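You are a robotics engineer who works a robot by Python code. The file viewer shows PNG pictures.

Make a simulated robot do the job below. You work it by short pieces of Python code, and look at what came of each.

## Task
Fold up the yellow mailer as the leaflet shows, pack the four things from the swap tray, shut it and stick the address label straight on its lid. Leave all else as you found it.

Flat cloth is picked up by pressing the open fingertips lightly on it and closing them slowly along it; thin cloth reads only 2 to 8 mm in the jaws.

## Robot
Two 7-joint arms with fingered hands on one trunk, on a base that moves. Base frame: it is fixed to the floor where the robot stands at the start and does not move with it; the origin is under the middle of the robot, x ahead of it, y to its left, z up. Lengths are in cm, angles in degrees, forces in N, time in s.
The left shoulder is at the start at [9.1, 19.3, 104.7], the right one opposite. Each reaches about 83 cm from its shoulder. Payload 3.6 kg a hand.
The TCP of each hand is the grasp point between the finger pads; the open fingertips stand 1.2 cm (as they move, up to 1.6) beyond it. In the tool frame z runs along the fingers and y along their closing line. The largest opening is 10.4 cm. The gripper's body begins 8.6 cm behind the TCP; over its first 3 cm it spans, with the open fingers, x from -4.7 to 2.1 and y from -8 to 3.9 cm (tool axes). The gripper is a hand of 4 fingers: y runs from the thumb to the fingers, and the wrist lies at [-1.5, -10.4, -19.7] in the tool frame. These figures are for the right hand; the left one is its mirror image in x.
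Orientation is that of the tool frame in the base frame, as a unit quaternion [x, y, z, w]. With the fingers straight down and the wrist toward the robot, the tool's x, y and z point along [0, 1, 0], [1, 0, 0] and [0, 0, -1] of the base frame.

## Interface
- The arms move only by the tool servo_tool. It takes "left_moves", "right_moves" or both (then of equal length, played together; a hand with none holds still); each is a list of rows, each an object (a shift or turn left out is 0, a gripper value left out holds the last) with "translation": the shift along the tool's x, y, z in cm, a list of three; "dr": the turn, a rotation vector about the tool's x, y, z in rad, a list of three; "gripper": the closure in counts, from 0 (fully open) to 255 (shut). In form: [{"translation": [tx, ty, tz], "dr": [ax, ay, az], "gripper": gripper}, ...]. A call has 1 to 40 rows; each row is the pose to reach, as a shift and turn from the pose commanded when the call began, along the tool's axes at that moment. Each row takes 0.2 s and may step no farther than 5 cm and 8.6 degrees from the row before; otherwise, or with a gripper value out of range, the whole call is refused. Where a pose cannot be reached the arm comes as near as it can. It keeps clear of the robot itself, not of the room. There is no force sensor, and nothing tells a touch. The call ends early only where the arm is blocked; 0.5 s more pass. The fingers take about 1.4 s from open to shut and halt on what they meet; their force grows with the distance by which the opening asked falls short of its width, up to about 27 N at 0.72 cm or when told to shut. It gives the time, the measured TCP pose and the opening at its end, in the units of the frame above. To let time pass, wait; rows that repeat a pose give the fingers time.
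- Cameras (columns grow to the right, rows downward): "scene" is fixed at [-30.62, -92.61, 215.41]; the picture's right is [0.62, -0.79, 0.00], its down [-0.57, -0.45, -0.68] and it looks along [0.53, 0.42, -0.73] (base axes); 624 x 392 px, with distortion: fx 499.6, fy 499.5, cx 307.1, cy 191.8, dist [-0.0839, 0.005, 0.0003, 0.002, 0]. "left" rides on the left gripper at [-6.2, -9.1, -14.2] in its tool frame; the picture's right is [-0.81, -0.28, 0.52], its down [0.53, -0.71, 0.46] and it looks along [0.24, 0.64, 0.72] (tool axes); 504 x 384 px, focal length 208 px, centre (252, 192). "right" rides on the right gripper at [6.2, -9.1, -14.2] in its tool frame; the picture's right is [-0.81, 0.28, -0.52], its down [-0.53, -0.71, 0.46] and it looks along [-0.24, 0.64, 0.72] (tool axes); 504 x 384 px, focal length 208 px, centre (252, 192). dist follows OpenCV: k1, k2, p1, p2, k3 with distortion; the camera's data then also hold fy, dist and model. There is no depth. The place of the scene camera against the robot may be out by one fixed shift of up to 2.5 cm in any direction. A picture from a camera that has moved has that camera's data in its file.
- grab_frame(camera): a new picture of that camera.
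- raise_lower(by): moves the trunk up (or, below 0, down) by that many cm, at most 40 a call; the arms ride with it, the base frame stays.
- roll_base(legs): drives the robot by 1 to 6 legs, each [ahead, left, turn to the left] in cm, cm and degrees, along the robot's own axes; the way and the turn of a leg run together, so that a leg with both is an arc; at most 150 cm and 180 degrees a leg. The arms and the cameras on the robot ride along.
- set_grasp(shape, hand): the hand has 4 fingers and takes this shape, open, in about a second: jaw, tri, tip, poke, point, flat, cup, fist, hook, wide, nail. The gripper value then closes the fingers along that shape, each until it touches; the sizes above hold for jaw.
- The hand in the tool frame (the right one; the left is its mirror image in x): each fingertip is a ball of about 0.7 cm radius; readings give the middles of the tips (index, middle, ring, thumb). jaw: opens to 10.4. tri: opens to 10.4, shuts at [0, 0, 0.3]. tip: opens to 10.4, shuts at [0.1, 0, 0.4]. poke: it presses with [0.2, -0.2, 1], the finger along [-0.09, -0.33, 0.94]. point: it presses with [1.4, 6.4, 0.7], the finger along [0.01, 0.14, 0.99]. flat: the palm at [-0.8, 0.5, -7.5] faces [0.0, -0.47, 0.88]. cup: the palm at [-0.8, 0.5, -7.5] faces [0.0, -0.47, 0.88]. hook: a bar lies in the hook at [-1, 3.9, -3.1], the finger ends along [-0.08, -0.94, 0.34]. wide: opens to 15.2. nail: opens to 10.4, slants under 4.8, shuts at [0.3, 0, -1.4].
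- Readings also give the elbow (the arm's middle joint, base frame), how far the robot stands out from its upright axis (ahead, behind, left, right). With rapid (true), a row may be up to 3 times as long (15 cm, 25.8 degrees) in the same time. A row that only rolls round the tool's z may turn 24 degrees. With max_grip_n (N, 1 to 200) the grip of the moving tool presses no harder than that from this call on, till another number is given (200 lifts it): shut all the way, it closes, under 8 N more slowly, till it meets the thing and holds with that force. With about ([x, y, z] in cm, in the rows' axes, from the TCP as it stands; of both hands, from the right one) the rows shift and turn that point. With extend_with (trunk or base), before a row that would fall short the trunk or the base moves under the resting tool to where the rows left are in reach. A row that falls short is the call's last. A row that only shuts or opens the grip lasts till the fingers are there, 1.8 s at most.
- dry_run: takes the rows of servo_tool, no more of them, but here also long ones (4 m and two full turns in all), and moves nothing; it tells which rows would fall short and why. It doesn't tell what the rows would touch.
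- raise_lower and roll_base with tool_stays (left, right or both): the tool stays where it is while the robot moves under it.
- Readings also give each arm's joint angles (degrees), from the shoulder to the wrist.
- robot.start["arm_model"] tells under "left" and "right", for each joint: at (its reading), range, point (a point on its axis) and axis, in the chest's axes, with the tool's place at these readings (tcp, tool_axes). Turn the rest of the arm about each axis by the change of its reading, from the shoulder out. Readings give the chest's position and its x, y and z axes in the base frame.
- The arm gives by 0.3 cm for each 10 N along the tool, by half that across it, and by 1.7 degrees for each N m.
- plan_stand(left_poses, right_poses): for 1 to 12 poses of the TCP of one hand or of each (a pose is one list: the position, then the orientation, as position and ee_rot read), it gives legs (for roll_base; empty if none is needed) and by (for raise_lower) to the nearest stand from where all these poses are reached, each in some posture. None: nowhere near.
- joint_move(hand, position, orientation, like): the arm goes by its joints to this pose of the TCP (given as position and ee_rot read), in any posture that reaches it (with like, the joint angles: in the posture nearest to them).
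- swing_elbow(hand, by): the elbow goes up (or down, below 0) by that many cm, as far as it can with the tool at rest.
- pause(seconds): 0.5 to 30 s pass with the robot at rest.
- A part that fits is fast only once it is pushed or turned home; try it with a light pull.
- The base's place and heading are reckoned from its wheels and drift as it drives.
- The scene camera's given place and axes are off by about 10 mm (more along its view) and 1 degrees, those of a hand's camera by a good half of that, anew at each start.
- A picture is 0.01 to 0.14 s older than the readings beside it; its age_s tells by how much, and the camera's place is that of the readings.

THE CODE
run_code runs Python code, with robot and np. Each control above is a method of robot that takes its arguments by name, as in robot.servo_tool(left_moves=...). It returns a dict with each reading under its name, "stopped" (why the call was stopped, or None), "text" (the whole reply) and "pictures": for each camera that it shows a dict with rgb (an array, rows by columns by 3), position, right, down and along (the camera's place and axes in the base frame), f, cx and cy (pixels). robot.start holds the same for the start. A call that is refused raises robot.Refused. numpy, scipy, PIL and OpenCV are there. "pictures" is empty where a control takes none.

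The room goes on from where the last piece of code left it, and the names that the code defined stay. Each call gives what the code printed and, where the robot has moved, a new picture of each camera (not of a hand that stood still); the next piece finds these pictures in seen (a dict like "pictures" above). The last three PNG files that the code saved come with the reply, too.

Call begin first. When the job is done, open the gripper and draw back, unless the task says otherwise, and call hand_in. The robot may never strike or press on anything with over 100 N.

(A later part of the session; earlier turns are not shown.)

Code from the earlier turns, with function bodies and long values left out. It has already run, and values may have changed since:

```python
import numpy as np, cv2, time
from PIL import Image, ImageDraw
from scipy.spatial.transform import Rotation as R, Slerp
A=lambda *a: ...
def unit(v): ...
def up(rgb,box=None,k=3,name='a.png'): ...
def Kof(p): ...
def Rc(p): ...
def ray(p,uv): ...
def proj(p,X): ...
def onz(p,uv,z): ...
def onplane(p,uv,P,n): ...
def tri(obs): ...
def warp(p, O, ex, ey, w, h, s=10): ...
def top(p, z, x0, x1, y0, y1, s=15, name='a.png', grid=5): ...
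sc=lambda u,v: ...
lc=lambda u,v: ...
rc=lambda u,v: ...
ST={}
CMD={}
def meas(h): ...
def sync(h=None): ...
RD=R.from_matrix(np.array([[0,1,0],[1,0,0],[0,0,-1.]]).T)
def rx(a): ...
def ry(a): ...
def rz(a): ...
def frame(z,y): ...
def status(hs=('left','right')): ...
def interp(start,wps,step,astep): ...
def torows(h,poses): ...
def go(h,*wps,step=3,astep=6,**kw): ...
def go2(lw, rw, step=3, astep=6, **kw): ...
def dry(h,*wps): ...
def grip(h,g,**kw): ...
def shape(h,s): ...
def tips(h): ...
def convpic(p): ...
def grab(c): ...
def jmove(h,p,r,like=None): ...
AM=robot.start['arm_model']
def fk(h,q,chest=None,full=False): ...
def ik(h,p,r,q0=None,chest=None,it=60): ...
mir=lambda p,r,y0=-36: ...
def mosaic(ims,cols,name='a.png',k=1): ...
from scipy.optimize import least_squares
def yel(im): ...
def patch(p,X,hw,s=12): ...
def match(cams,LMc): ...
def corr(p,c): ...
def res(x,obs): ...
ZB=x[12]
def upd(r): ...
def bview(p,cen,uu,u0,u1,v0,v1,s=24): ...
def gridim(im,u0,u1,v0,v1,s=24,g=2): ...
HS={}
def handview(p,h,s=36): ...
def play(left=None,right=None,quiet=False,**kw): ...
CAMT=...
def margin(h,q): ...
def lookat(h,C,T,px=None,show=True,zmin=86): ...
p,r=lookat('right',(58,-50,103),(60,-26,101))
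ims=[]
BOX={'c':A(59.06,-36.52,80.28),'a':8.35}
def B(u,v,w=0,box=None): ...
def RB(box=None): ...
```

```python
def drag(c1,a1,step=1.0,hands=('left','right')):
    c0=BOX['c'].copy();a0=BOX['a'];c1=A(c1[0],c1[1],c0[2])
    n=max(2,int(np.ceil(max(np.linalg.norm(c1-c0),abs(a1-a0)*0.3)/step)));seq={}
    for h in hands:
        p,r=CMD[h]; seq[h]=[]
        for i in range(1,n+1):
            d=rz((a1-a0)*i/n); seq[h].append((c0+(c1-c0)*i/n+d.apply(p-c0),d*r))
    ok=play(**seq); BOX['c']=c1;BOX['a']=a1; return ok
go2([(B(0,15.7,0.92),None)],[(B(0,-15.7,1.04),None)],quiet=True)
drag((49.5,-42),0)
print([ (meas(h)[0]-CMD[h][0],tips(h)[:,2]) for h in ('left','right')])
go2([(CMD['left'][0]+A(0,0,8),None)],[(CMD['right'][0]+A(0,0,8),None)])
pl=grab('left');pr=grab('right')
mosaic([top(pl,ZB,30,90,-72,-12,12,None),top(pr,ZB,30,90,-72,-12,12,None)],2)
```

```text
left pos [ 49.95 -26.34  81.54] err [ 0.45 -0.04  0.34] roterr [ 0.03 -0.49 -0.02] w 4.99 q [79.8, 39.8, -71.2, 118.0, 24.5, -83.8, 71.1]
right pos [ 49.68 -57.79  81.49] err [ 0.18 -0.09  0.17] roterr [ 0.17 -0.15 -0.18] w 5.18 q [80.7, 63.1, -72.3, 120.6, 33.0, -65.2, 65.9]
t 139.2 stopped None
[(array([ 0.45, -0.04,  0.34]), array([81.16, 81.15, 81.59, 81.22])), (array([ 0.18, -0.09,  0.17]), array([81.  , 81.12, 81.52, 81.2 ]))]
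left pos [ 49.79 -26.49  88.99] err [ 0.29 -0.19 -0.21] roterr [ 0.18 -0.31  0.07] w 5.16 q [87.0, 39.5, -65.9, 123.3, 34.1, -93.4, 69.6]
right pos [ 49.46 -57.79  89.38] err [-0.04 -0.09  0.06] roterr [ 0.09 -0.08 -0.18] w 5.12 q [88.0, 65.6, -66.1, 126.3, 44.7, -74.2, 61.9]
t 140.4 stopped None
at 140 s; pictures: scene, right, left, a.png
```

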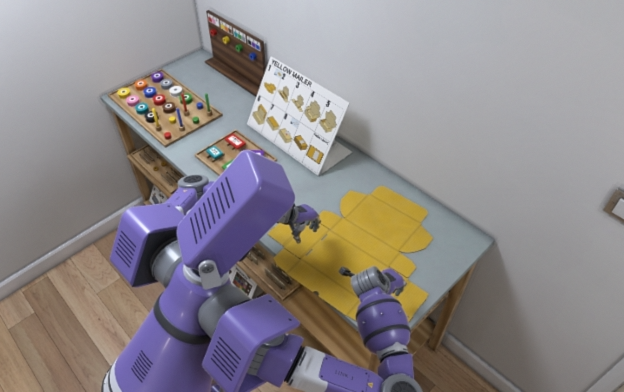

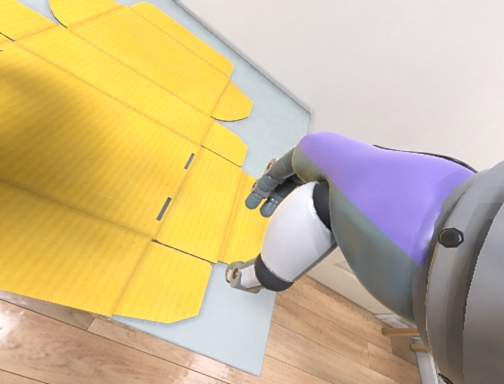

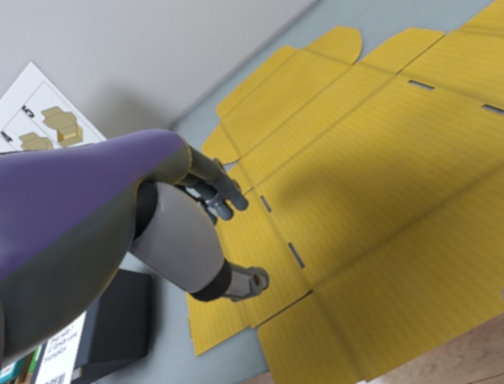

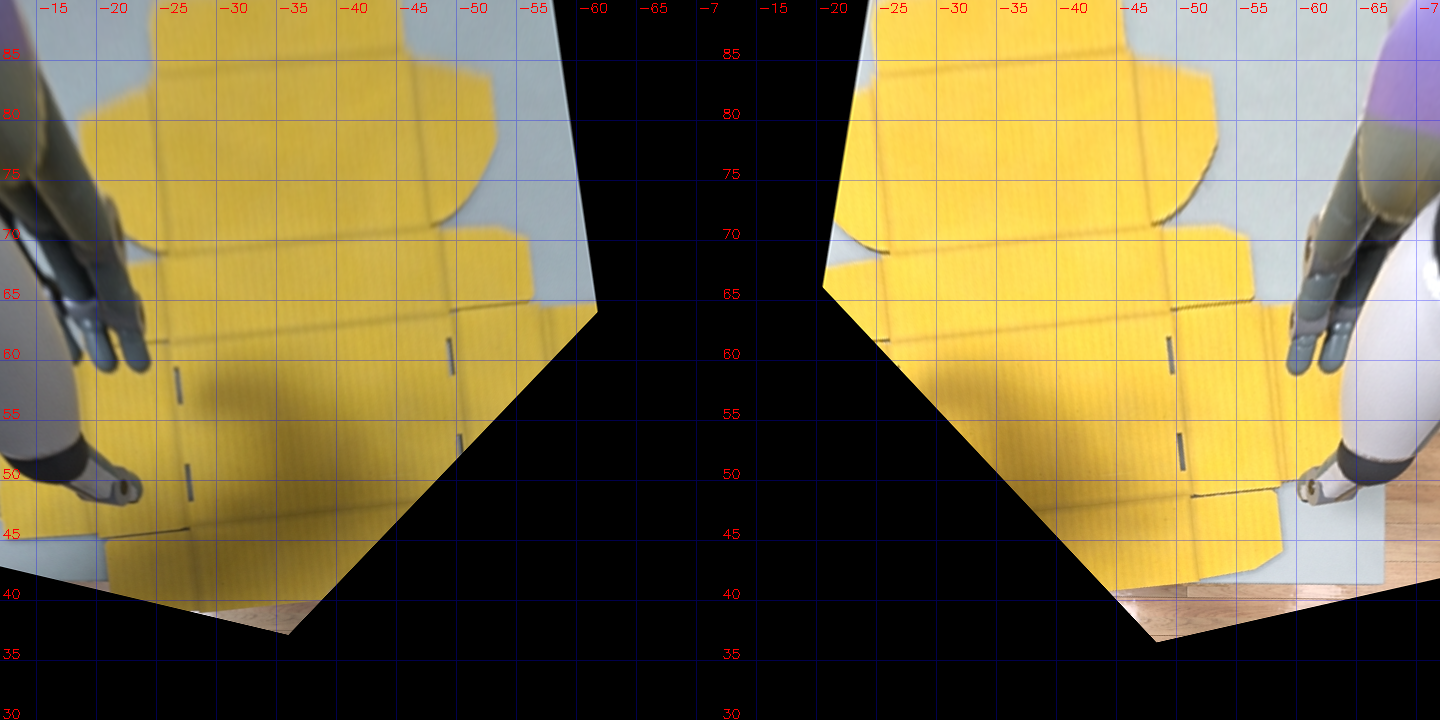

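```python
lib4=r'''
PAN={}
def addp(n,par,poly,h=None): PAN[n]=(par,np.array([(u,v,0.) for u,v in poly]),h)
addp('base',None,[(-7.65,-12.05),(-7.65,12.05),(7.65,12.05),(7.65,-12.05)])
addp('F','base',[(-7.65,-11.7),(-7.65,11.7),(-14.95,11.7),(-14.95,1),(-14.0,0),(-14.95,-1),(-14.95,-11.7)],((-7.65,0,0),(0,1,0)))
addp('K','base',[(7.65,-11.7),(7.65,11.7),(14.88,11.7),(14.88,-11.7)],((7.65,0,0),(0,-1,0)))
addp('lid','K',[(14.88,-11),(14.88,11),(29.85,11),(29.85,-11)],((14.88,0,0),(0,-1,0)))
addp('tuck','lid',[(29.85,-10.5),(29.85,10.5),(34.7,10.5),(36.1,9.9),(36.7,8.5),(36.7,-8.5),(36.1,-9.9),(34.7,-10.5)],((29.85,0,0),(0,-1,0)))
for sn,sg in (('L',1),('R',-1)):
    m=lambda pts:[(u,v*sg) for u,v in pts]
    addp('Ft'+sn,'F',m([(-7.95,11.7),(-7.95,19),(-13.2,19),(-14.45,16.4),(-14.8,11.7)]),((0,11.7*sg,0),(sg,0,0)))
    addp('Kt'+sn,'K',m([(7.95,11.7),(7.95,19),(13.2,19),(14.45,16.4),(14.8,11.7)]),((0,11.7*sg,0),(sg,0,0)))
    addp('E'+sn,'lid',m([(15.15,11),(15.4,12.3),(17.3,14.8),(21.7,17.35),(27,17.35),(29.2,11)]),((0,11*sg,0),(sg,0,0)))
    addp('S'+sn,'base',m([(-7.8,12.05),(-7.8,19.4),(7.8,19.4),(7.8,12.05)]),((0,12.05*sg,0),(sg,0,0)))
    addp('M'+sn,'S'+sn,m([(-7.45,19.4),(-7.45,20.05),(7.45,20.05),(7.45,19.4)]),((0,19.4*sg,0),(sg,0,0)))
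    addp('I'+sn,'M'+sn,m([(-7.45,20.05),(-7.1,27.15),(7.1,27.15),(7.45,20.05)]),((0,20.05*sg,0),(sg,0,0)))
    for k,u0 in (('a',-4.05),('b',4.05)): addp('slot'+sn+k,'base',m([(u0-1.6,11.1),(u0-1.6,11.65),(u0+1.6,11.65),(u0+1.6,11.1)]))
ANG={n:0. for n in PAN}
def ptf(n,ang=None,box=None):
    ang=ANG if ang is None else ang; box=box or BOX
    par,poly,h=PAN[n]
    if par is None: return (rz(box['a'])*ry(box.get('p',0))*rx(box.get('r',0))).as_matrix(),A(box['c'])
    M,t=ptf(par,ang,box)
    if h is None: return M,t
    Q=R.from_rotvec(A(h[1])*np.radians(ang[n])).as_matrix(); P=A(h[0])
    return M@Q, t+M@(P-Q@P)
def PP(n,u,v,w=0,ang=None,box=None):
    M,t=ptf(n,ang,box); return M@A(u,v,w)+t
def polyw(n,ang=None,box=None):
    M,t=ptf(n,ang,box); return PAN[n][1]@M.T+t
def over(p,k=2,box=None,names=None,crop=None,ang=None,draw=True,ticks=True):
    rgb=np.asarray(p['rgb'],np.uint8)
    x0,y0,x1,y1=crop or (0,0,rgb.shape[1],rgb.shape[0])
    im=cv2.resize(rgb[y0:y1,x0:x1],None,fx=k,fy=k,interpolation=cv2.INTER_CUBIC)
    if draw:
        ov=im.copy()
        for n in (names or PAN):
            W=polyw(n,ang,box)
            for a,b in zip(W,np.roll(W,-1,0)):
                q=proj(p,a+np.linspace(0,1,8)[:,None]*(b-a)); q=(q-A(x0,y0)+0.5)*k-0.5
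                for s,e in zip(q[:-1],q[1:]):
                    if np.isfinite(s).all() and np.isfinite(e).all() and np.abs(s).max()<5000 and np.abs(e).max()<5000:
                        cv2.line(ov,tuple(int(z*16) for z in s),tuple(int(z*16) for z in e),(255,0,0) if n[0] in 'SMI' else (0,60,255),1,cv2.LINE_AA,4)
        im=cv2.addWeighted(im,0.35,ov,0.65,0)
    if ticks:
        for x in range((x0+19)//20*20,x1,20):
            X=int((x-x0+0.5)*k); cv2.line(im,(X,0),(X,5),(255,0,255),1)
            if x%40==0: cv2.putText(im,str(x),(X-10,16),0,0.38,(255,0,255),1)
        for y in range((y0+19)//20*20,y1,20):
            Y=int((y-y0+0.5)*k); cv2.line(im,(0,Y),(5,Y),(255,0,255),1)
            if y%40==0: cv2.putText(im,str(y),(6,Y+4),0,0.38,(255,0,255),1)
    return im
def save(im,n): Image.fromarray(im).save(n)
def slots(ps,rad=2.2):
    obs=[]
    for p in ps:
        for u,v in ((-4.05,11.38),(4.05,11.38),(-4.05,-11.38),(4.05,-11.38)):
            X=B(u,v); s=12; uu=RB().apply((1,0,0)); vv=RB().apply((0,1,0)); hu=rad+1.6
            raw=warp(p,X+uu*hu+vv*rad,-vv,-uu,2*rad,2*hu,s)
            I=yel(raw); mk=(I<0.62*np.median(I)).astype(np.uint8)
            n,lab,st,ce=cv2.connectedComponentsWithStats(mk)
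            for i in range(1,n):
                x,y,w,h,a=st[i]
                if 2.6*s<h<3.9*s and 0.2*s<w<1.3*s and x>0 and y>0 and x+w<mk.shape[1] and y+h<mk.shape[0]:
                    obs.append(((u,v),X+uu*(hu-ce[i][1]/s)+vv*(rad-ce[i][0]/s)))
    return obs
def fitslots(ps,rad=2.2):
    obs=slots(ps,rad)
    if len({o[0] for o in obs})<2: print('few slots',obs); return
    f=lambda x:np.ravel([(A(x[0],x[1],0)+rz(x[2]).apply((*o[0],0))-o[1])[:2] for o in obs])
    s=least_squares(f,[*BOX['c'][:2],BOX['a']]); BOX['c']=A(s.x[0],s.x[1],BOX['c'][2]); BOX['a']=s.x[2]
    print('BOX',s.x,len(obs),'maxres',np.abs(s.fun).max().round(2))
def fitpts(obs,free,apply=True):
    # obs: (pic,(px,py),panel,u,v); free: names of angles or x,y,a
    def unpack(x):
        b=dict(BOX); b['c']=BOX['c'].copy(); an=dict(ANG)
        for n,val in zip(free,x):
            if n in 'xyz' and len(n)==1: b['c']['xyz'.index(n)]=val
            elif n in ('a','p','r'): b[n]=val
            else: an[n]=val
        return an,b
    x0=[BOX['c']['xyz'.index(n)] if n in ('x','y','z') else BOX.get(n,0) if n in('a','p','r') else ANG[n] for n in free]
    def f(x):
        an,b=unpack(x); return np.ravel([proj(p,PP(n,u,v,0,an,b))[0]-A(px) for p,px,n,u,v in obs])
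    s=least_squares(f,x0); print(dict(zip(free,s.x.round(1))),'res',s.fun.round(1))
    if apply:
        an,b=unpack(s.x); ANG.update(an); BOX.update(b)
def look(cams=('left','right'),k=1.5,draw=True,name='a.png'):
    ps=[grab(c) for c in cams]; mosaic([over(p,k,draw=draw) for p in ps],2,name); return ps
'''
open('lib4.py','w').write(lib4); exec(lib4)
BOX={'c':A(55,-38.5,80.28),'a':6.}
fitslots([pl,pr])
mosaic([over(pl,1.5),over(pr,1.5)],2)
```

```text
BOX [ 55.01 -38.61   6.36] 3 maxres 0.11
at 140 s; pictures: a.png
```

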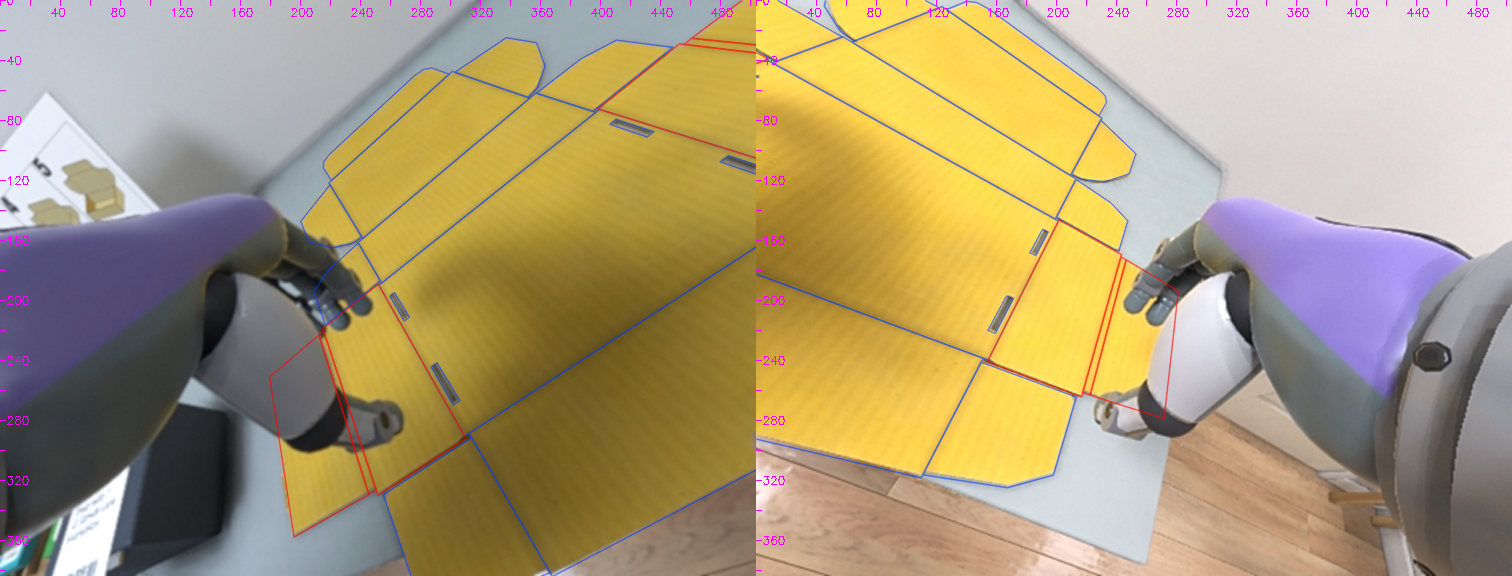

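```python
go2([(CMD['left'][0]+A(0,0,4),None)],[(CMD['right'][0]+A(0,0,4),None)],quiet=True)
shape('left','flat');shape('right','flat');upd(robot.pause(seconds=1.0))
print(ST['left_fingertips'],ST['right_fingertips'])
def tp(h,X,r,i=1): return (A(X)-r.apply(A(ST[h+'_fingertips'])[i]),r)
def touch(hs,zs=(1.2,1.0,0.8,0.6,0.4),i=1,base=None,thr=0.22):
    # lower in 0.2 steps till the measured height stops following
    done={h:False for h in hs}; e0={h:(meas(h)[0]-CMD[h][0])[2] for h in hs}; t0={h:tips(h)[:,2].min() for h in hs}; dz={h:0 for h in hs}
    for k in range(9):
        todo=[h for h in hs if not done[h]]
        if not todo: break
        play(**{h:[(CMD[h][0]-A(0,0,0.2),CMD[h][1])] for h in todo},quiet=True)
        for h in todo:
            dz[h]+=0.2; lag=tips(h)[:,2].min()-(t0[h]-dz[h])
            if lag>thr: done[h]=True; print(h,'touch: tips z',tips(h)[:,2],'lag',round(lag,2),'arm err',meas(h)[0]-CMD[h][0])
    return done
r=RB()*RD
go2([tp('left',B(5,15.7,6),r),tp('left',B(5,15.7,1.5),r)],[tp('right',B(5,-15.7,6),r),tp('right',B(5,-15.7,1.5),r)],step=2)
touch(('left','right'),thr=0.3)
drag((52,-40.5),3,step=0.5)
ps=[grab('left'),grab('right')]; fitslots(ps); mosaic([over(p,1.5) for p in ps],2)
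```

```text
[[-1.21, 9.66, -2.58], [1.15, 10.58, -1.96], [3.34, 9.83, -2.43], [-4.14, 5.58, -4.77]] [[1.21, 9.58, -2.45], [-1.08, 10.53, -2.05], [-3.29, 9.71, -2.27], [4.09, 5.7, -4.64]]
left pos [ 48.02 -24.84  79.76] err [ 0.17 -0.07 -0.06] roterr [0.07 0.09 0.03] w 0.02 q [75.9, 41.0, -71.2, 120.3, 20.7, -87.3, 77.3]
right pos [ 51.12 -53.8   79.76] err [-0.02 -0.05  0.03] roterr [-0.04  0.32  0.11] w 0.0 q [81.0, 56.2, -73.3, 115.8, 32.9, -63.6, 60.5]
t 146.6 stopped None
left touch: tips z [81.31 81.04 81.17 83.48] lag 0.53 arm err [ 0.14 -0.09  0.07]
right touch: tips z [81.12 80.77 80.95 83.24] lag 0.42 arm err [-0.03  0.14  0.18]
left pos [ 45.82 -26.23  78.77] err [0.15 0.03 0.15] roterr [-0.02 -0.73  0.07] w 0.02 q [74.5, 40.8, -74.0, 123.4, 17.2, -87.4, 78.2]
right pos [ 47.5  -55.2   78.68] err [0.26 0.19 0.35] roterr [ 0.09 -0.97  0.39] w 0.0 q [76.4, 61.7, -74.5, 123.0, 25.5, -63.7, 68.7]
t 153.0 stopped None
BOX [ 52.77 -39.86   3.98] 2 maxres 0.06
at 153 s; pictures: scene, right, left, a.png
```

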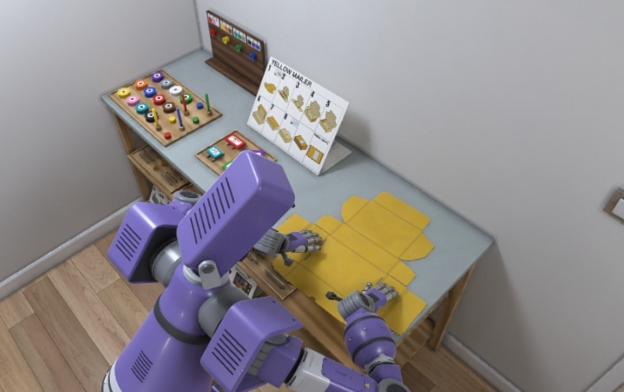

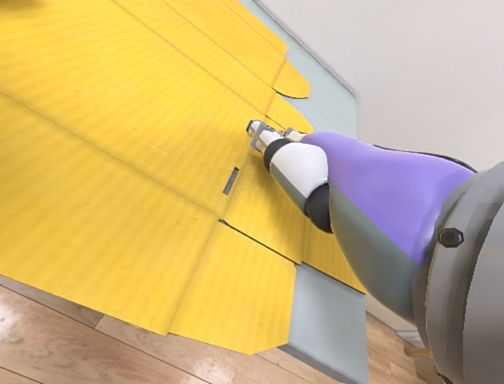

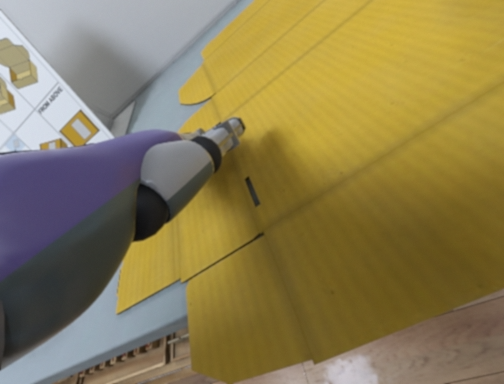

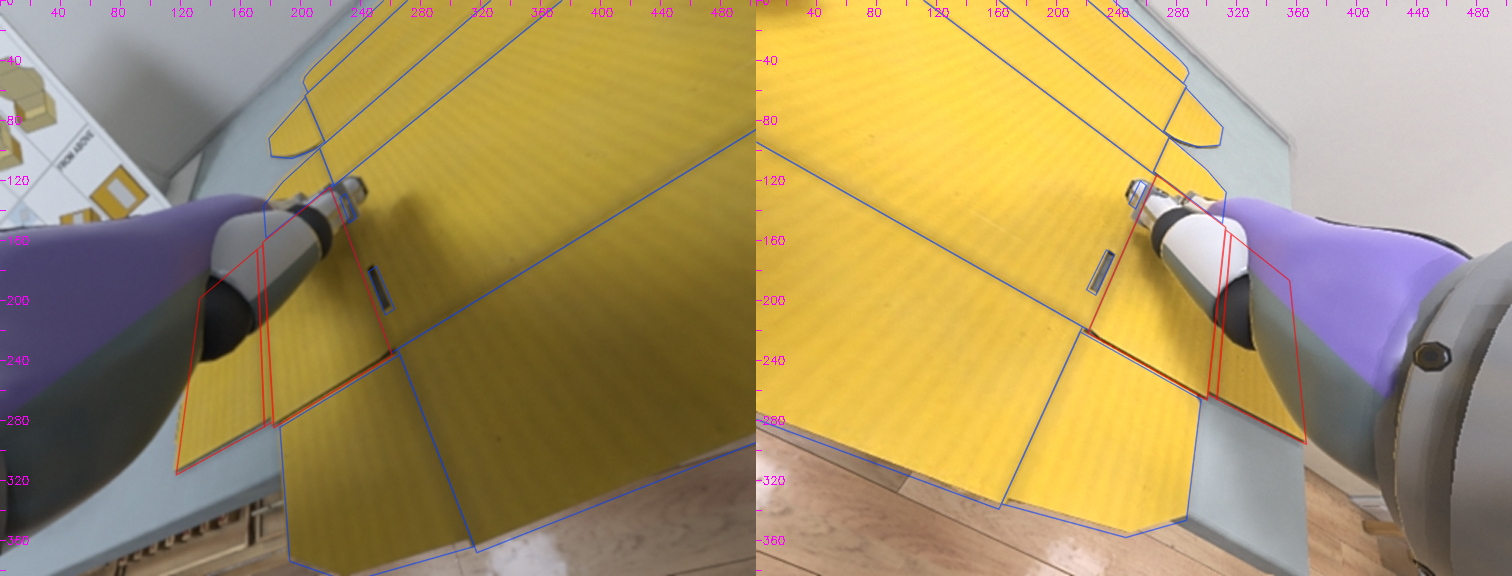

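```python
play(left=[(CMD['left'][0]-A(0,0,0.15),CMD['left'][1])],quiet=True)
drag((49.0,-42.5),-0.5,step=0.4)
ps=[grab('left'),grab('right')]; fitslots(ps); mosaic([over(p,1.5) for p in ps],2)
print(tips('left'),tips('right'))
```

```text
left pos [ 43.05 -28.35  78.56] err [0.08 0.04 0.09] roterr [-0.03 -1.06  0.24] w 0.02 q [73.4, 39.8, -77.0, 127.3, 14.2, -88.3, 78.4]
right pos [ 42.44 -57.51  78.49] err [0.17 0.04 0.16] roterr [-0.12 -0.82  0.49] w 0.0 q [70.4, 69.0, -74.3, 132.3, 19.2, -66.5, 77.0]
t 156.6 stopped None
few slots [((-4.05, -11.38), array([ 46.54, -52.89,  80.28]))]
[[ 52.63 -29.76  81.32]
 [ 53.64 -27.58  80.73]
 [ 52.91 -25.22  81.17]
 [ 48.45 -32.6   83.43]] [[ 52.01 -56.46  81.07]
 [ 53.02 -58.76  80.65]
 [ 52.03 -60.91  80.94]
 [ 48.15 -53.51  83.2 ]]
at 157 s; pictures: scene, right, left, a.png
```

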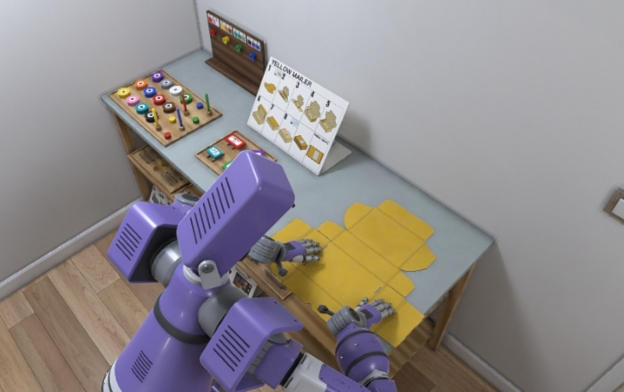

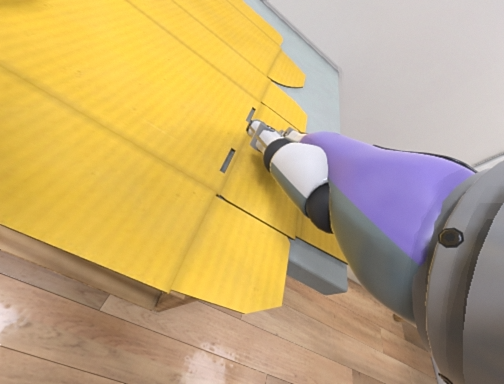

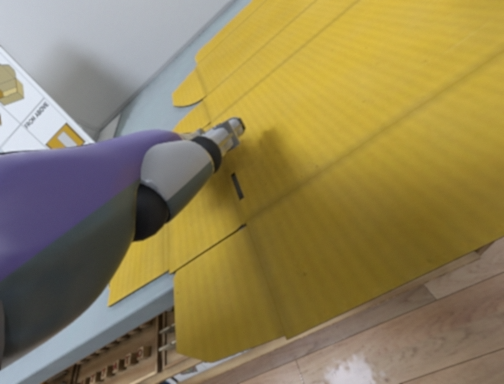

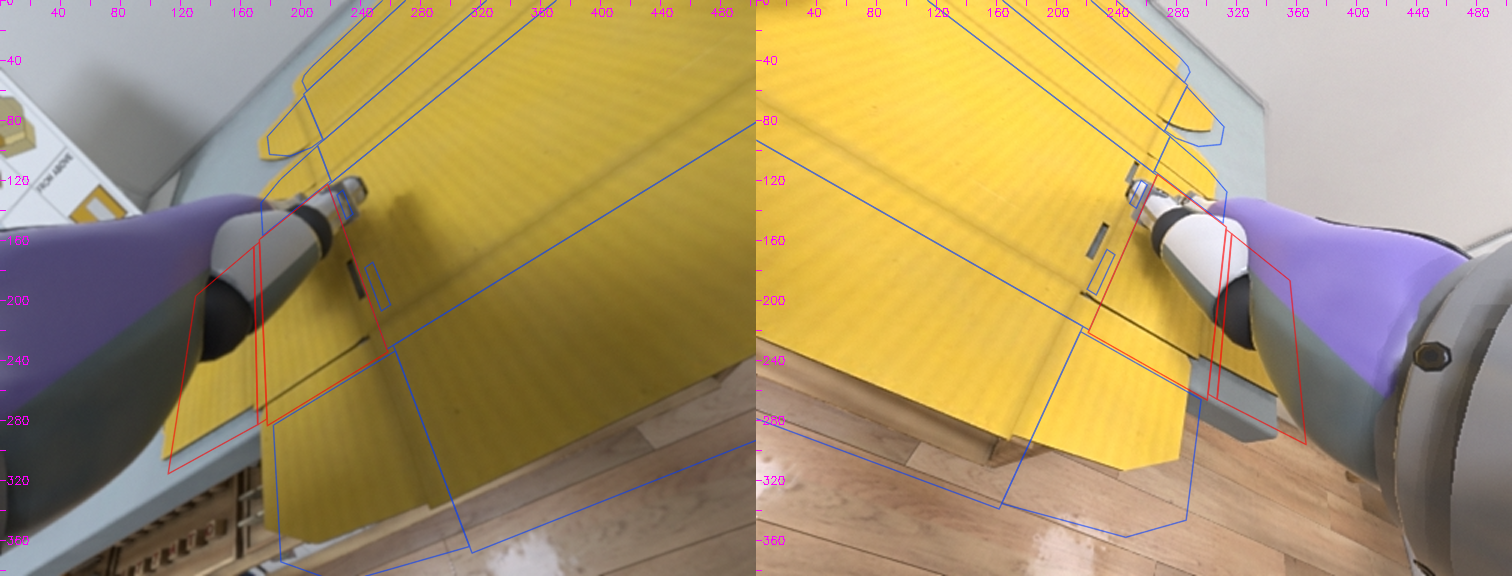

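```python
go2([(CMD['left'][0]+A(0,0,3),None),(CMD['left'][0]+A(2,2,14),None)],[(CMD['right'][0]+A(0,0,3),None),(CMD['right'][0]+A(2,0,14),None)],quiet=True)
BOX['c']=A(50.3,-41.5,ZB);BOX['a']=1
ps=[grab('left'),grab('right')]; fitslots(ps); mosaic([over(p,1.5) for p in ps],2)
```

```text
BOX [ 50.27 -41.43   0.31] 5 maxres 0.18
at 158 s; pictures: scene, right, left, a.png
```

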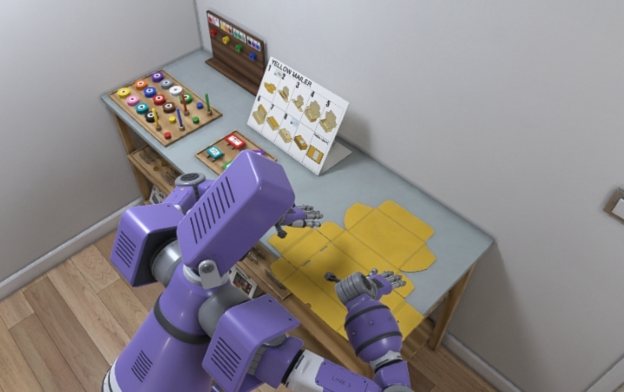

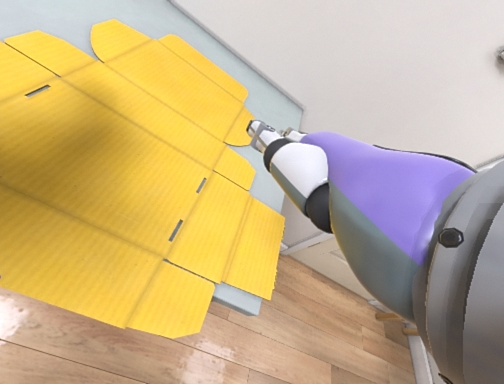

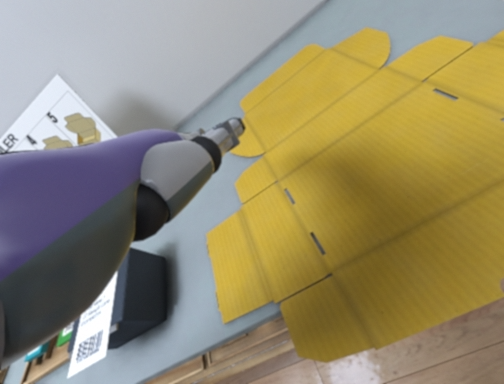

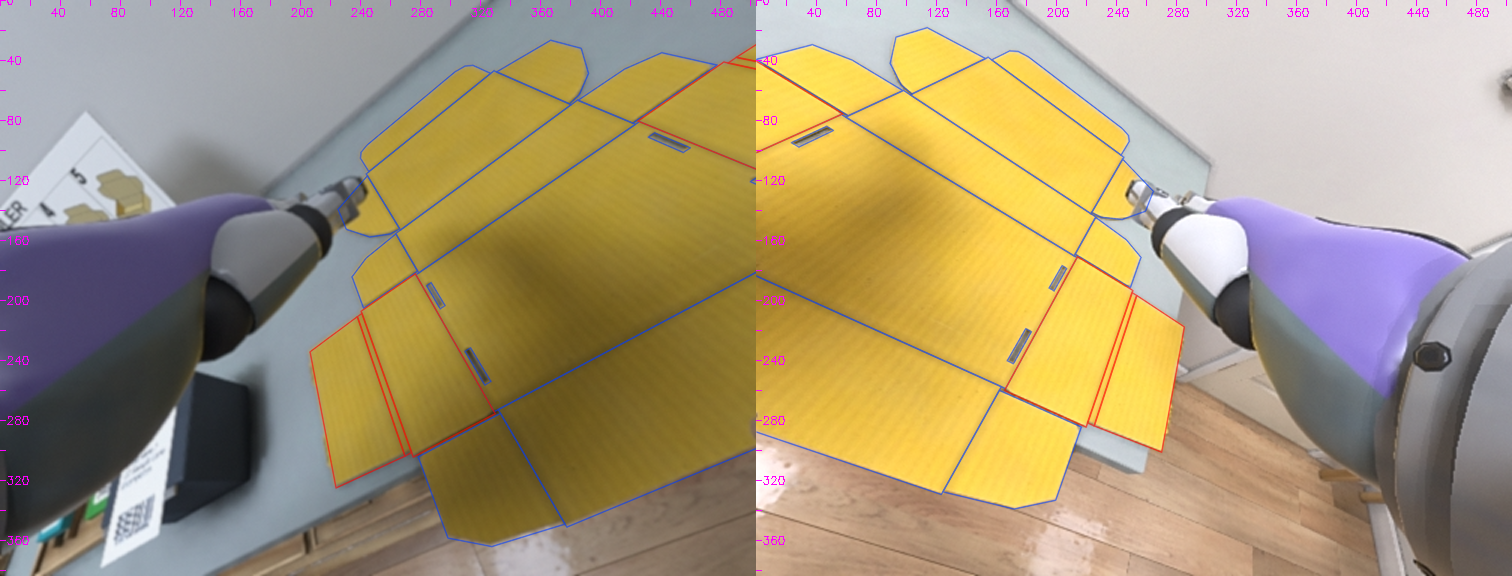

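```python
def spat(yaw,down,roll=0):
    # flat hand: fingers point along heading yaw, 'down' degrees below level
    return rz(yaw)*ry(down)*rx(roll)*ry(-28)*RD
ch=(A(ST['chest position']),A(ST['chest axes']).T)
for dx,dz in ((0,0),(-10,0),(-10,-10),(-15,-10)):
    c=(ch[0]+A(dx,-5,dz),ch[1]); print('chest shift',dx,dz)
    print(' L',ik('left',B(3,3,1.1),rz(-70)*RD,chest=c))
    for X,r in ((B(-12,-2,-2.5),spat(25,8)),(B(-5,-2,5),spat(25,20))):
        print(' R',ik('right',*tp('right',X,r),chest=c))
```

```text
chest shift 0 0
 L (array([ 86.32,  32.06, -67.77,  90.44,  75.25, -58.07, -21.58]), np.float64(2.0097183471152322e-14), np.float64(4.8254418483752235e-14))
 R (array([ 25.57,  49.89, -69.09, 133.02, -40.75, -54.19,  71.24]), np.float64(4.263256414560601e-14), np.float64(6.144504495169409e-14))
 R (array([ 59.16,  49.93, -71.24, 144.  ,   5.59, -77.67,  59.98]), np.float64(1.064688545261239), np.float64(1.4883176813321108))
chest shift -10 0
 L (array([ 92.35,  16.16, -61.49,  54.87,  82.46, -62.13, -44.57]), np.float64(3.6230712748823524e-14), np.float64(4.838940083989982e-15))
 R (array([ 42.19,  47.09, -67.63, 124.18, -22.33, -49.72,  67.14]), np.float64(1.0048591735576161e-14), np.float64(1.8218915724690907e-15))
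 R (array([ 72.19,  46.92, -70.15, 128.49,  19.91, -67.2 ,  55.2 ]), np.float64(1.5888218580782548e-14), np.float64(2.1274835600011357e-14))
chest shift -10 -10
 L (array([101.49,  19.53, -62.4 ,  62.66,  85.72, -69.45, -35.61]), np.float64(1.5888218580782548e-14), np.float64(2.971063708474005e-14))
 R (array([ 52.39,  51.36, -67.09, 141.23,  -7.77, -64.59,  61.43]), np.float64(3.6230712748823524e-14), np.float64(2.4703744125306257e-14))
 R (array([ 93.95,  49.46, -74.35, 136.06,  37.04, -75.12,  60.79]), np.float64(3.552713678800501e-14), np.float64(3.961803859080695e-14))
chest shift -15 -10
 L (array([106.93,   6.29, -57.03,  32.4 ,  85.51, -71.66, -52.92]), np.float64(1.8587450298062383e-12), np.float64(6.102294839372961e-12))
 R (array([ 59.91,  49.63, -66.7 , 133.44,  -0.08, -60.19,  60.12]), np.float64(1.4210854715202004e-14), np.float64(2.1604519067740364e-14))
 R (array([ 94.06,  46.45, -71.66, 125.43,  40.35, -70.74,  53.6 ]), np.float64(7.105427357601002e-15), np.float64(1.0409656683793774e-14))
at 158 s; pictures: none, as the robot has not moved
```

```python
def roll(legs,**kw):
    r=upd(robot.roll_base(legs=legs,**kw)); sync(); print('base',ST['robot x, y, heading'],r['stopped']); return r
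roll([[-10,-5,0]])
shape('left','jaw')
go2([(B(3,6,10),rz(-70)*RD,130)],[tp('right',B(-21,-6,8),spat(25,15))])
ps=[grab('left'),grab('right')]; fitslots(ps)
go2([(B(3,4,1.8),rz(-70)*RD,130)],[tp('right',B(-21,-6,-2.8),spat(25,8))],step=2)
touch(('left',),thr=0.15)
go('right',tp('right',B(-11.8,-2,-2.6),spat(25,8)),step=1.5)
print(tips('right'))
ps=look()
```

```text
base [-15.16, -39.29, -7.0] None
left pos [ 38.28 -32.35  92.09] err [-14.96   3.06   1.81] roterr [-0.23 -0.06 57.09] w 5.9 q [87.8, 42.3, -61.2, 127.5, 42.3, -89.7, 58.3]
right pos [ 32.23 -61.35  91.3 ] err [ 12.38 -10.64   7.28] roterr [ -2.44  11.03 -22.57] w 0.0 q [84.9, 72.8, -64.1, 144.0, 42.6, -78.2, 69.3]
t 161.4 stopped None
BOX [ 50.4  -41.51   0.3 ] 3 maxres 0.08
left pos [ 40.06 -33.25  83.68] err [-13.31   4.25   1.6 ] roterr [-0.38  0.03 57.09] w 5.04 q [80.4, 40.2, -67.2, 118.6, 31.3, -78.7, 57.5]
right pos [ 30.56 -61.32  79.33] err [ 10.04 -10.78   7.29] roterr [ -2.24  11.45 -22.59] w 0.0 q [62.9, 71.3, -74.2, 138.4, 3.7, -65.0, 82.5]
t 163.2 stopped None
left touch: tips z [83.08 83.16 83.56 83.17] lag 0.24 arm err [-13.33   4.21   1.84]
right pos [ 40.5  -60.96  77.73] err [ 10.81 -14.47   5.49] roterr [ -2.28  11.61 -22.59] w 0.0 q [71.6, 60.1, -72.7, 118.5, 14.4, -58.1, 72.9]
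t 166.2 stopped None
[[ 49.57 -59.43  81.54]
 [ 50.76 -61.71  81.14]
 [ 49.87 -63.86  81.38]
 [ 45.31 -56.73  83.18]]
at 166 s; pictures: scene, right, left, a.png
```

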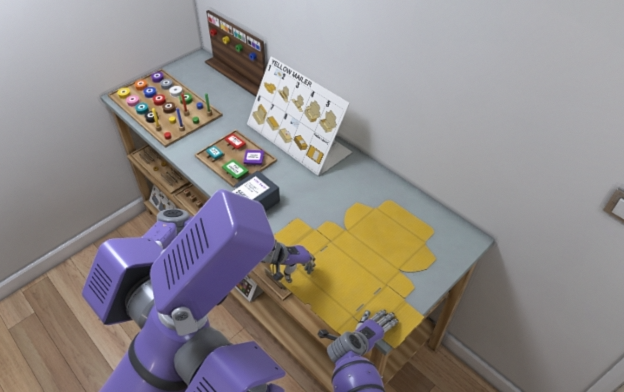

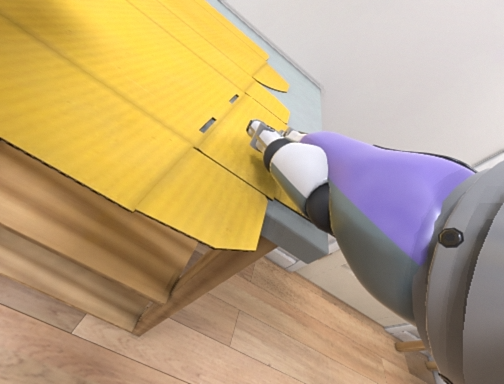

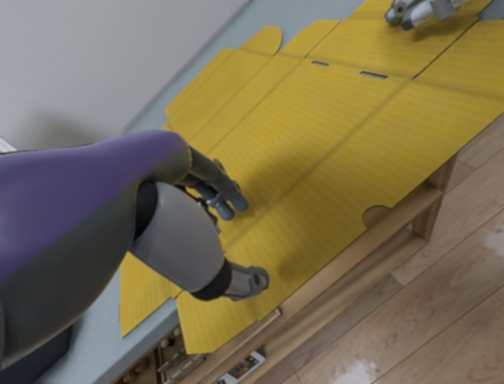

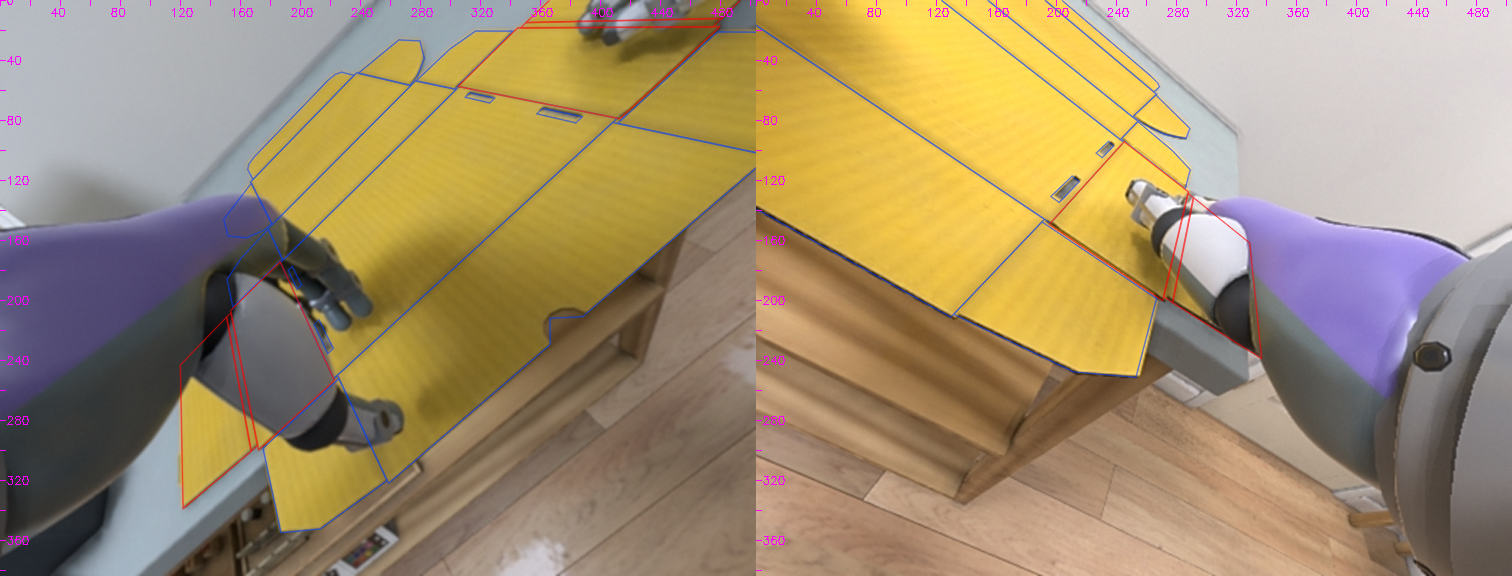

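```python
class Halt(Exception): pass
def play(left=None,right=None,quiet=False,check=True,tol=1.3,**kw):
    seq={h:list(s) for h,s in (('left',left),('right',right)) if s}
    n=max(len(s) for s in seq.values())
    for h,s in seq.items():
        while len(s)<n: s.append((s[-1][0],s[-1][1],None))
    for i in range(0,n,40):
        rows={h+'_moves':torows(h,s[i:i+40]) for h,s in seq.items()}
        if check:
            d=robot.dry_run(**rows)
            if 'every row is in reach' not in d['text'] or 'short' in d['text']: raise Halt('DRY (of %d rows): '%n+d['text'])
        r=upd(robot.servo_tool(**rows,**kw)); LASTR[0]=r
        for h,s in seq.items(): CMD[h]=(s[i:i+40][-1][0],s[i:i+40][-1][1])
        newk={k:v for k,v in r.items() if k not in KNOWN and 'allow a turn' not in k}
        if newk: print('MSG',newk)
        bad=[h for h in seq if np.linalg.norm(meas(h)[0]-CMD[h][0])>tol or np.degrees((meas(h)[1]*CMD[h][1].inv()).magnitude())>4*tol]
        if r['stopped'] or bad:
            status(tuple(seq)); print(r['text'][-500:])
            for h in seq: sync(h)
            raise Halt('stopped/short: %s %s'%(r['stopped'],bad))
    if not quiet: status(tuple(seq))
    return True
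LASTR=[None]; KNOWN=set(robot.start.keys())|{'text','pictures'}
print({k:v for k,v in ST.items() if k not in KNOWN})
sync()
go2([(CMD['left'][0]+A(3,0,7),None)],[(CMD['right'][0]+A(0,0,8),None)])
```

```text
{"left joints allow a turn about the tool's z of": [210.0, -110.0], 'taken': '', "right joints allow a turn about the tool's z of": [110.0, -40.0], 'right hand out of reach, approached as far as the arm can': 'row 2 (row 2: joint 4 at its end (1 is at the shoulder); short by 0.6 cm and 1.0 degrees)'}
left pos [ 42.99 -33.3   90.52] err [-0.05 -0.02  0.01] roterr [0. 0. 0.] w 5.04 q [88.5, 37.6, -62.0, 116.0, 40.7, -84.8, 53.2]
right pos [ 40.24 -61.15  85.5 ] err [-0.26 -0.18 -0.23] roterr [0. 0. 0.] w 0.0 q [80.3, 64.5, -69.5, 127.4, 26.6, -66.0, 68.8]
t 167.3 stopped None
at 167 s; pictures: scene, right, left
```

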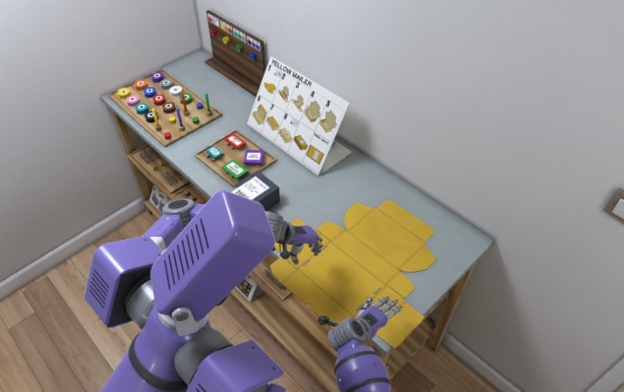

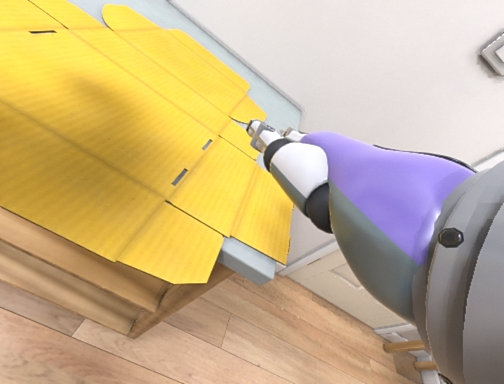

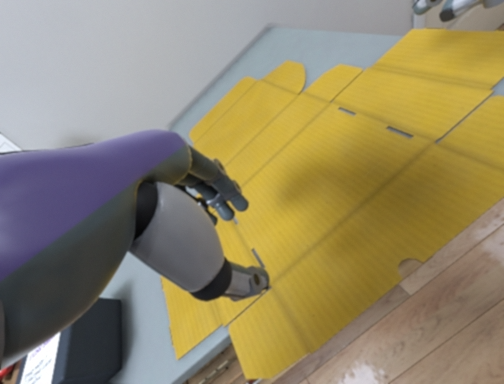

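```python
KNOWN|={'taken'}
go('left',(B(3,5,6),rz(-65)*RD,130),(B(3,5,1.9),None))
touch(('left',),thr=0.17)
r35=spat(35,6)
go('right',tp('right',B(-10,-14,4),spat(25,10)),tp('right',B(-17.5,-10,2.5),r35),tp('right',B(-17.5,-8,-2.7),r35),tp('right',B(-11.5,-2,-2.7),r35),step=2)
print(tips('right'))
ps=look()
```

```text
left pos [ 53.18 -36.51  82.19] err [-0.2  -0.02  0.01] roterr [0.22 0.06 0.26] w 5.04 q [92.2, 20.6, -62.2, 60.8, 80.5, -61.0, -36.7]
t 170.1 stopped None
left touch: tips z [81.01 81.12 81.47 81.11] lag 0.29 arm err [-0.12  0.23  0.26]
right pos [ 30.49 -48.07  71.48] err [-0.3  -0.18 -0.34] roterr [-0.21 -0.35  0.06] w 0.0 q [56.4, 54.2, -81.7, 119.1, -26.5, -35.7, 77.9]
t 176.8 stopped None
[[ 36.28 -42.48  77.36]
 [ 38.57 -43.72  77.27]
 [ 38.95 -46.03  77.29]
 [ 31.01 -42.66  77.9 ]]
at 177 s; pictures: scene, right, left, a.png
```

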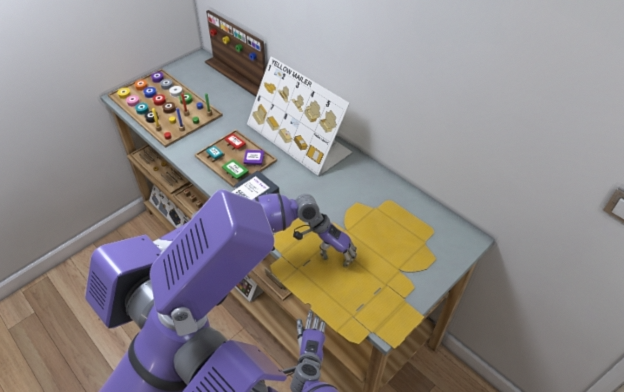

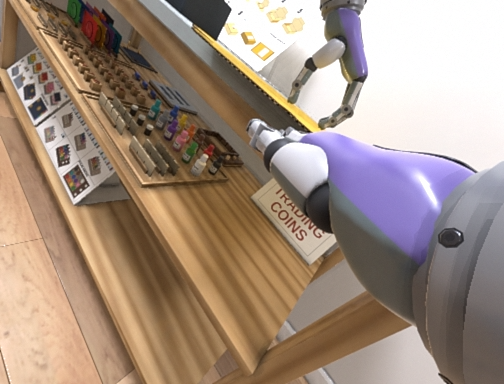

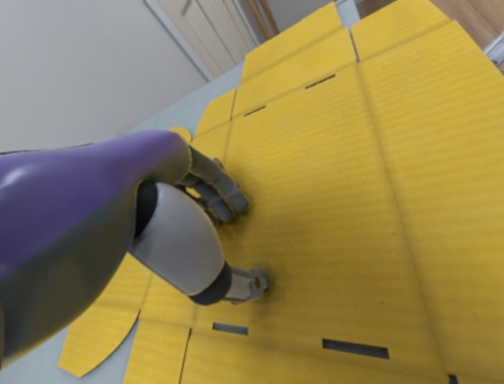

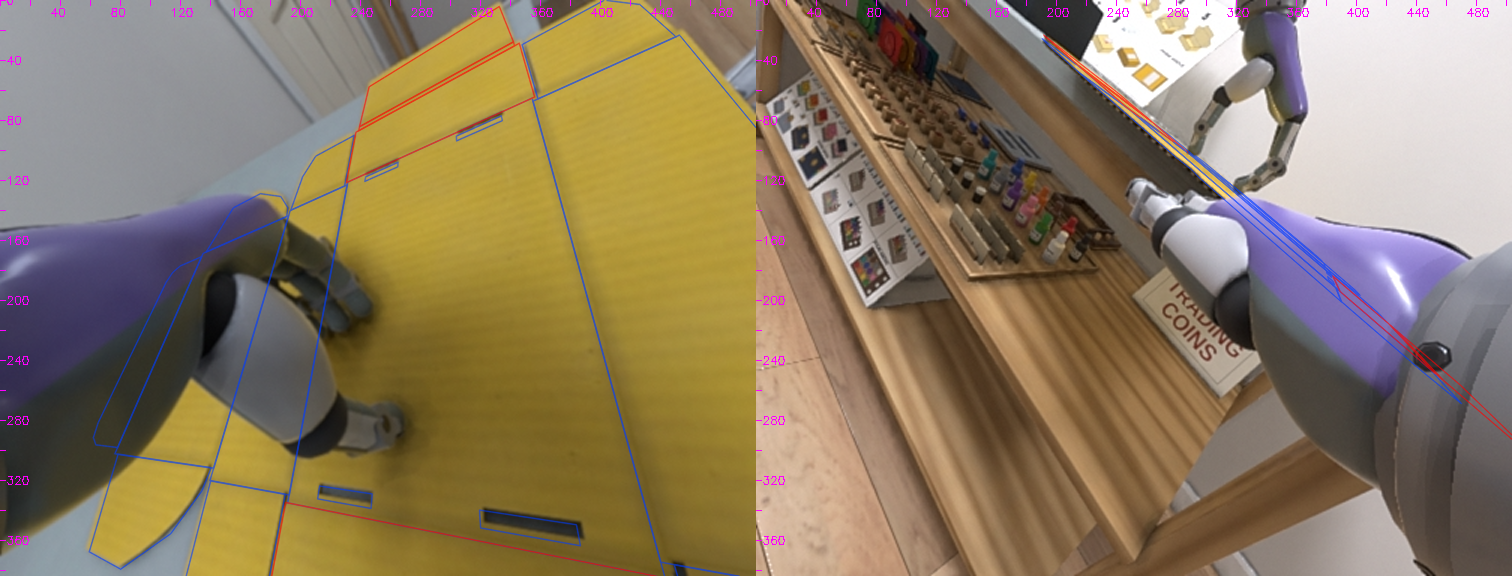

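```python
def arcF(th,rho=4.8,off=0.95,v=-2):
    t=np.radians(th); return B(-7.65-rho*np.cos(t)-off*np.sin(t),v,rho*np.sin(t)-off*np.cos(t))
def poseF(th,rho=4.8): return tp('right',arcF(th,rho),spat(35-15*min(1,max(0,th)/90),6+16*min(1,max(0,th-20)/70)))
go('right',*[poseF(t) for t in range(0,101,10)],step=1.5)
p1=[grab('left'),grab('right')]
go('right',poseF(85),poseF(70),(poseF(70)[0]+A(-3,0,0),None),step=1.5)
p2=[grab('left'),grab('right')]
ANG['F']=100; a=[over(p,1.5) for p in p1]; ANG['F']=80
mosaic(a+[over(p,1.5) for p in p2],2)
```

```text
right pos [ 31.91 -46.16  81.7 ] err [-0.64 -0.12 -0.45] roterr [-0.27  0.4  -0.29] w 0.0 q [74.1, 44.9, -76.2, 134.0, 15.7, -77.8, 65.4]
t 179.6 stopped None
right pos [ 27.63 -46.32  80.61] err [ 0.    0.14 -0.45] roterr [-0.3  -0.42 -0.33] w 0.0 q [66.7, 49.6, -80.7, 141.1, 0.6, -74.6, 67.7]
t 181.6 stopped None
at 182 s; pictures: scene, right, left, a.png
```

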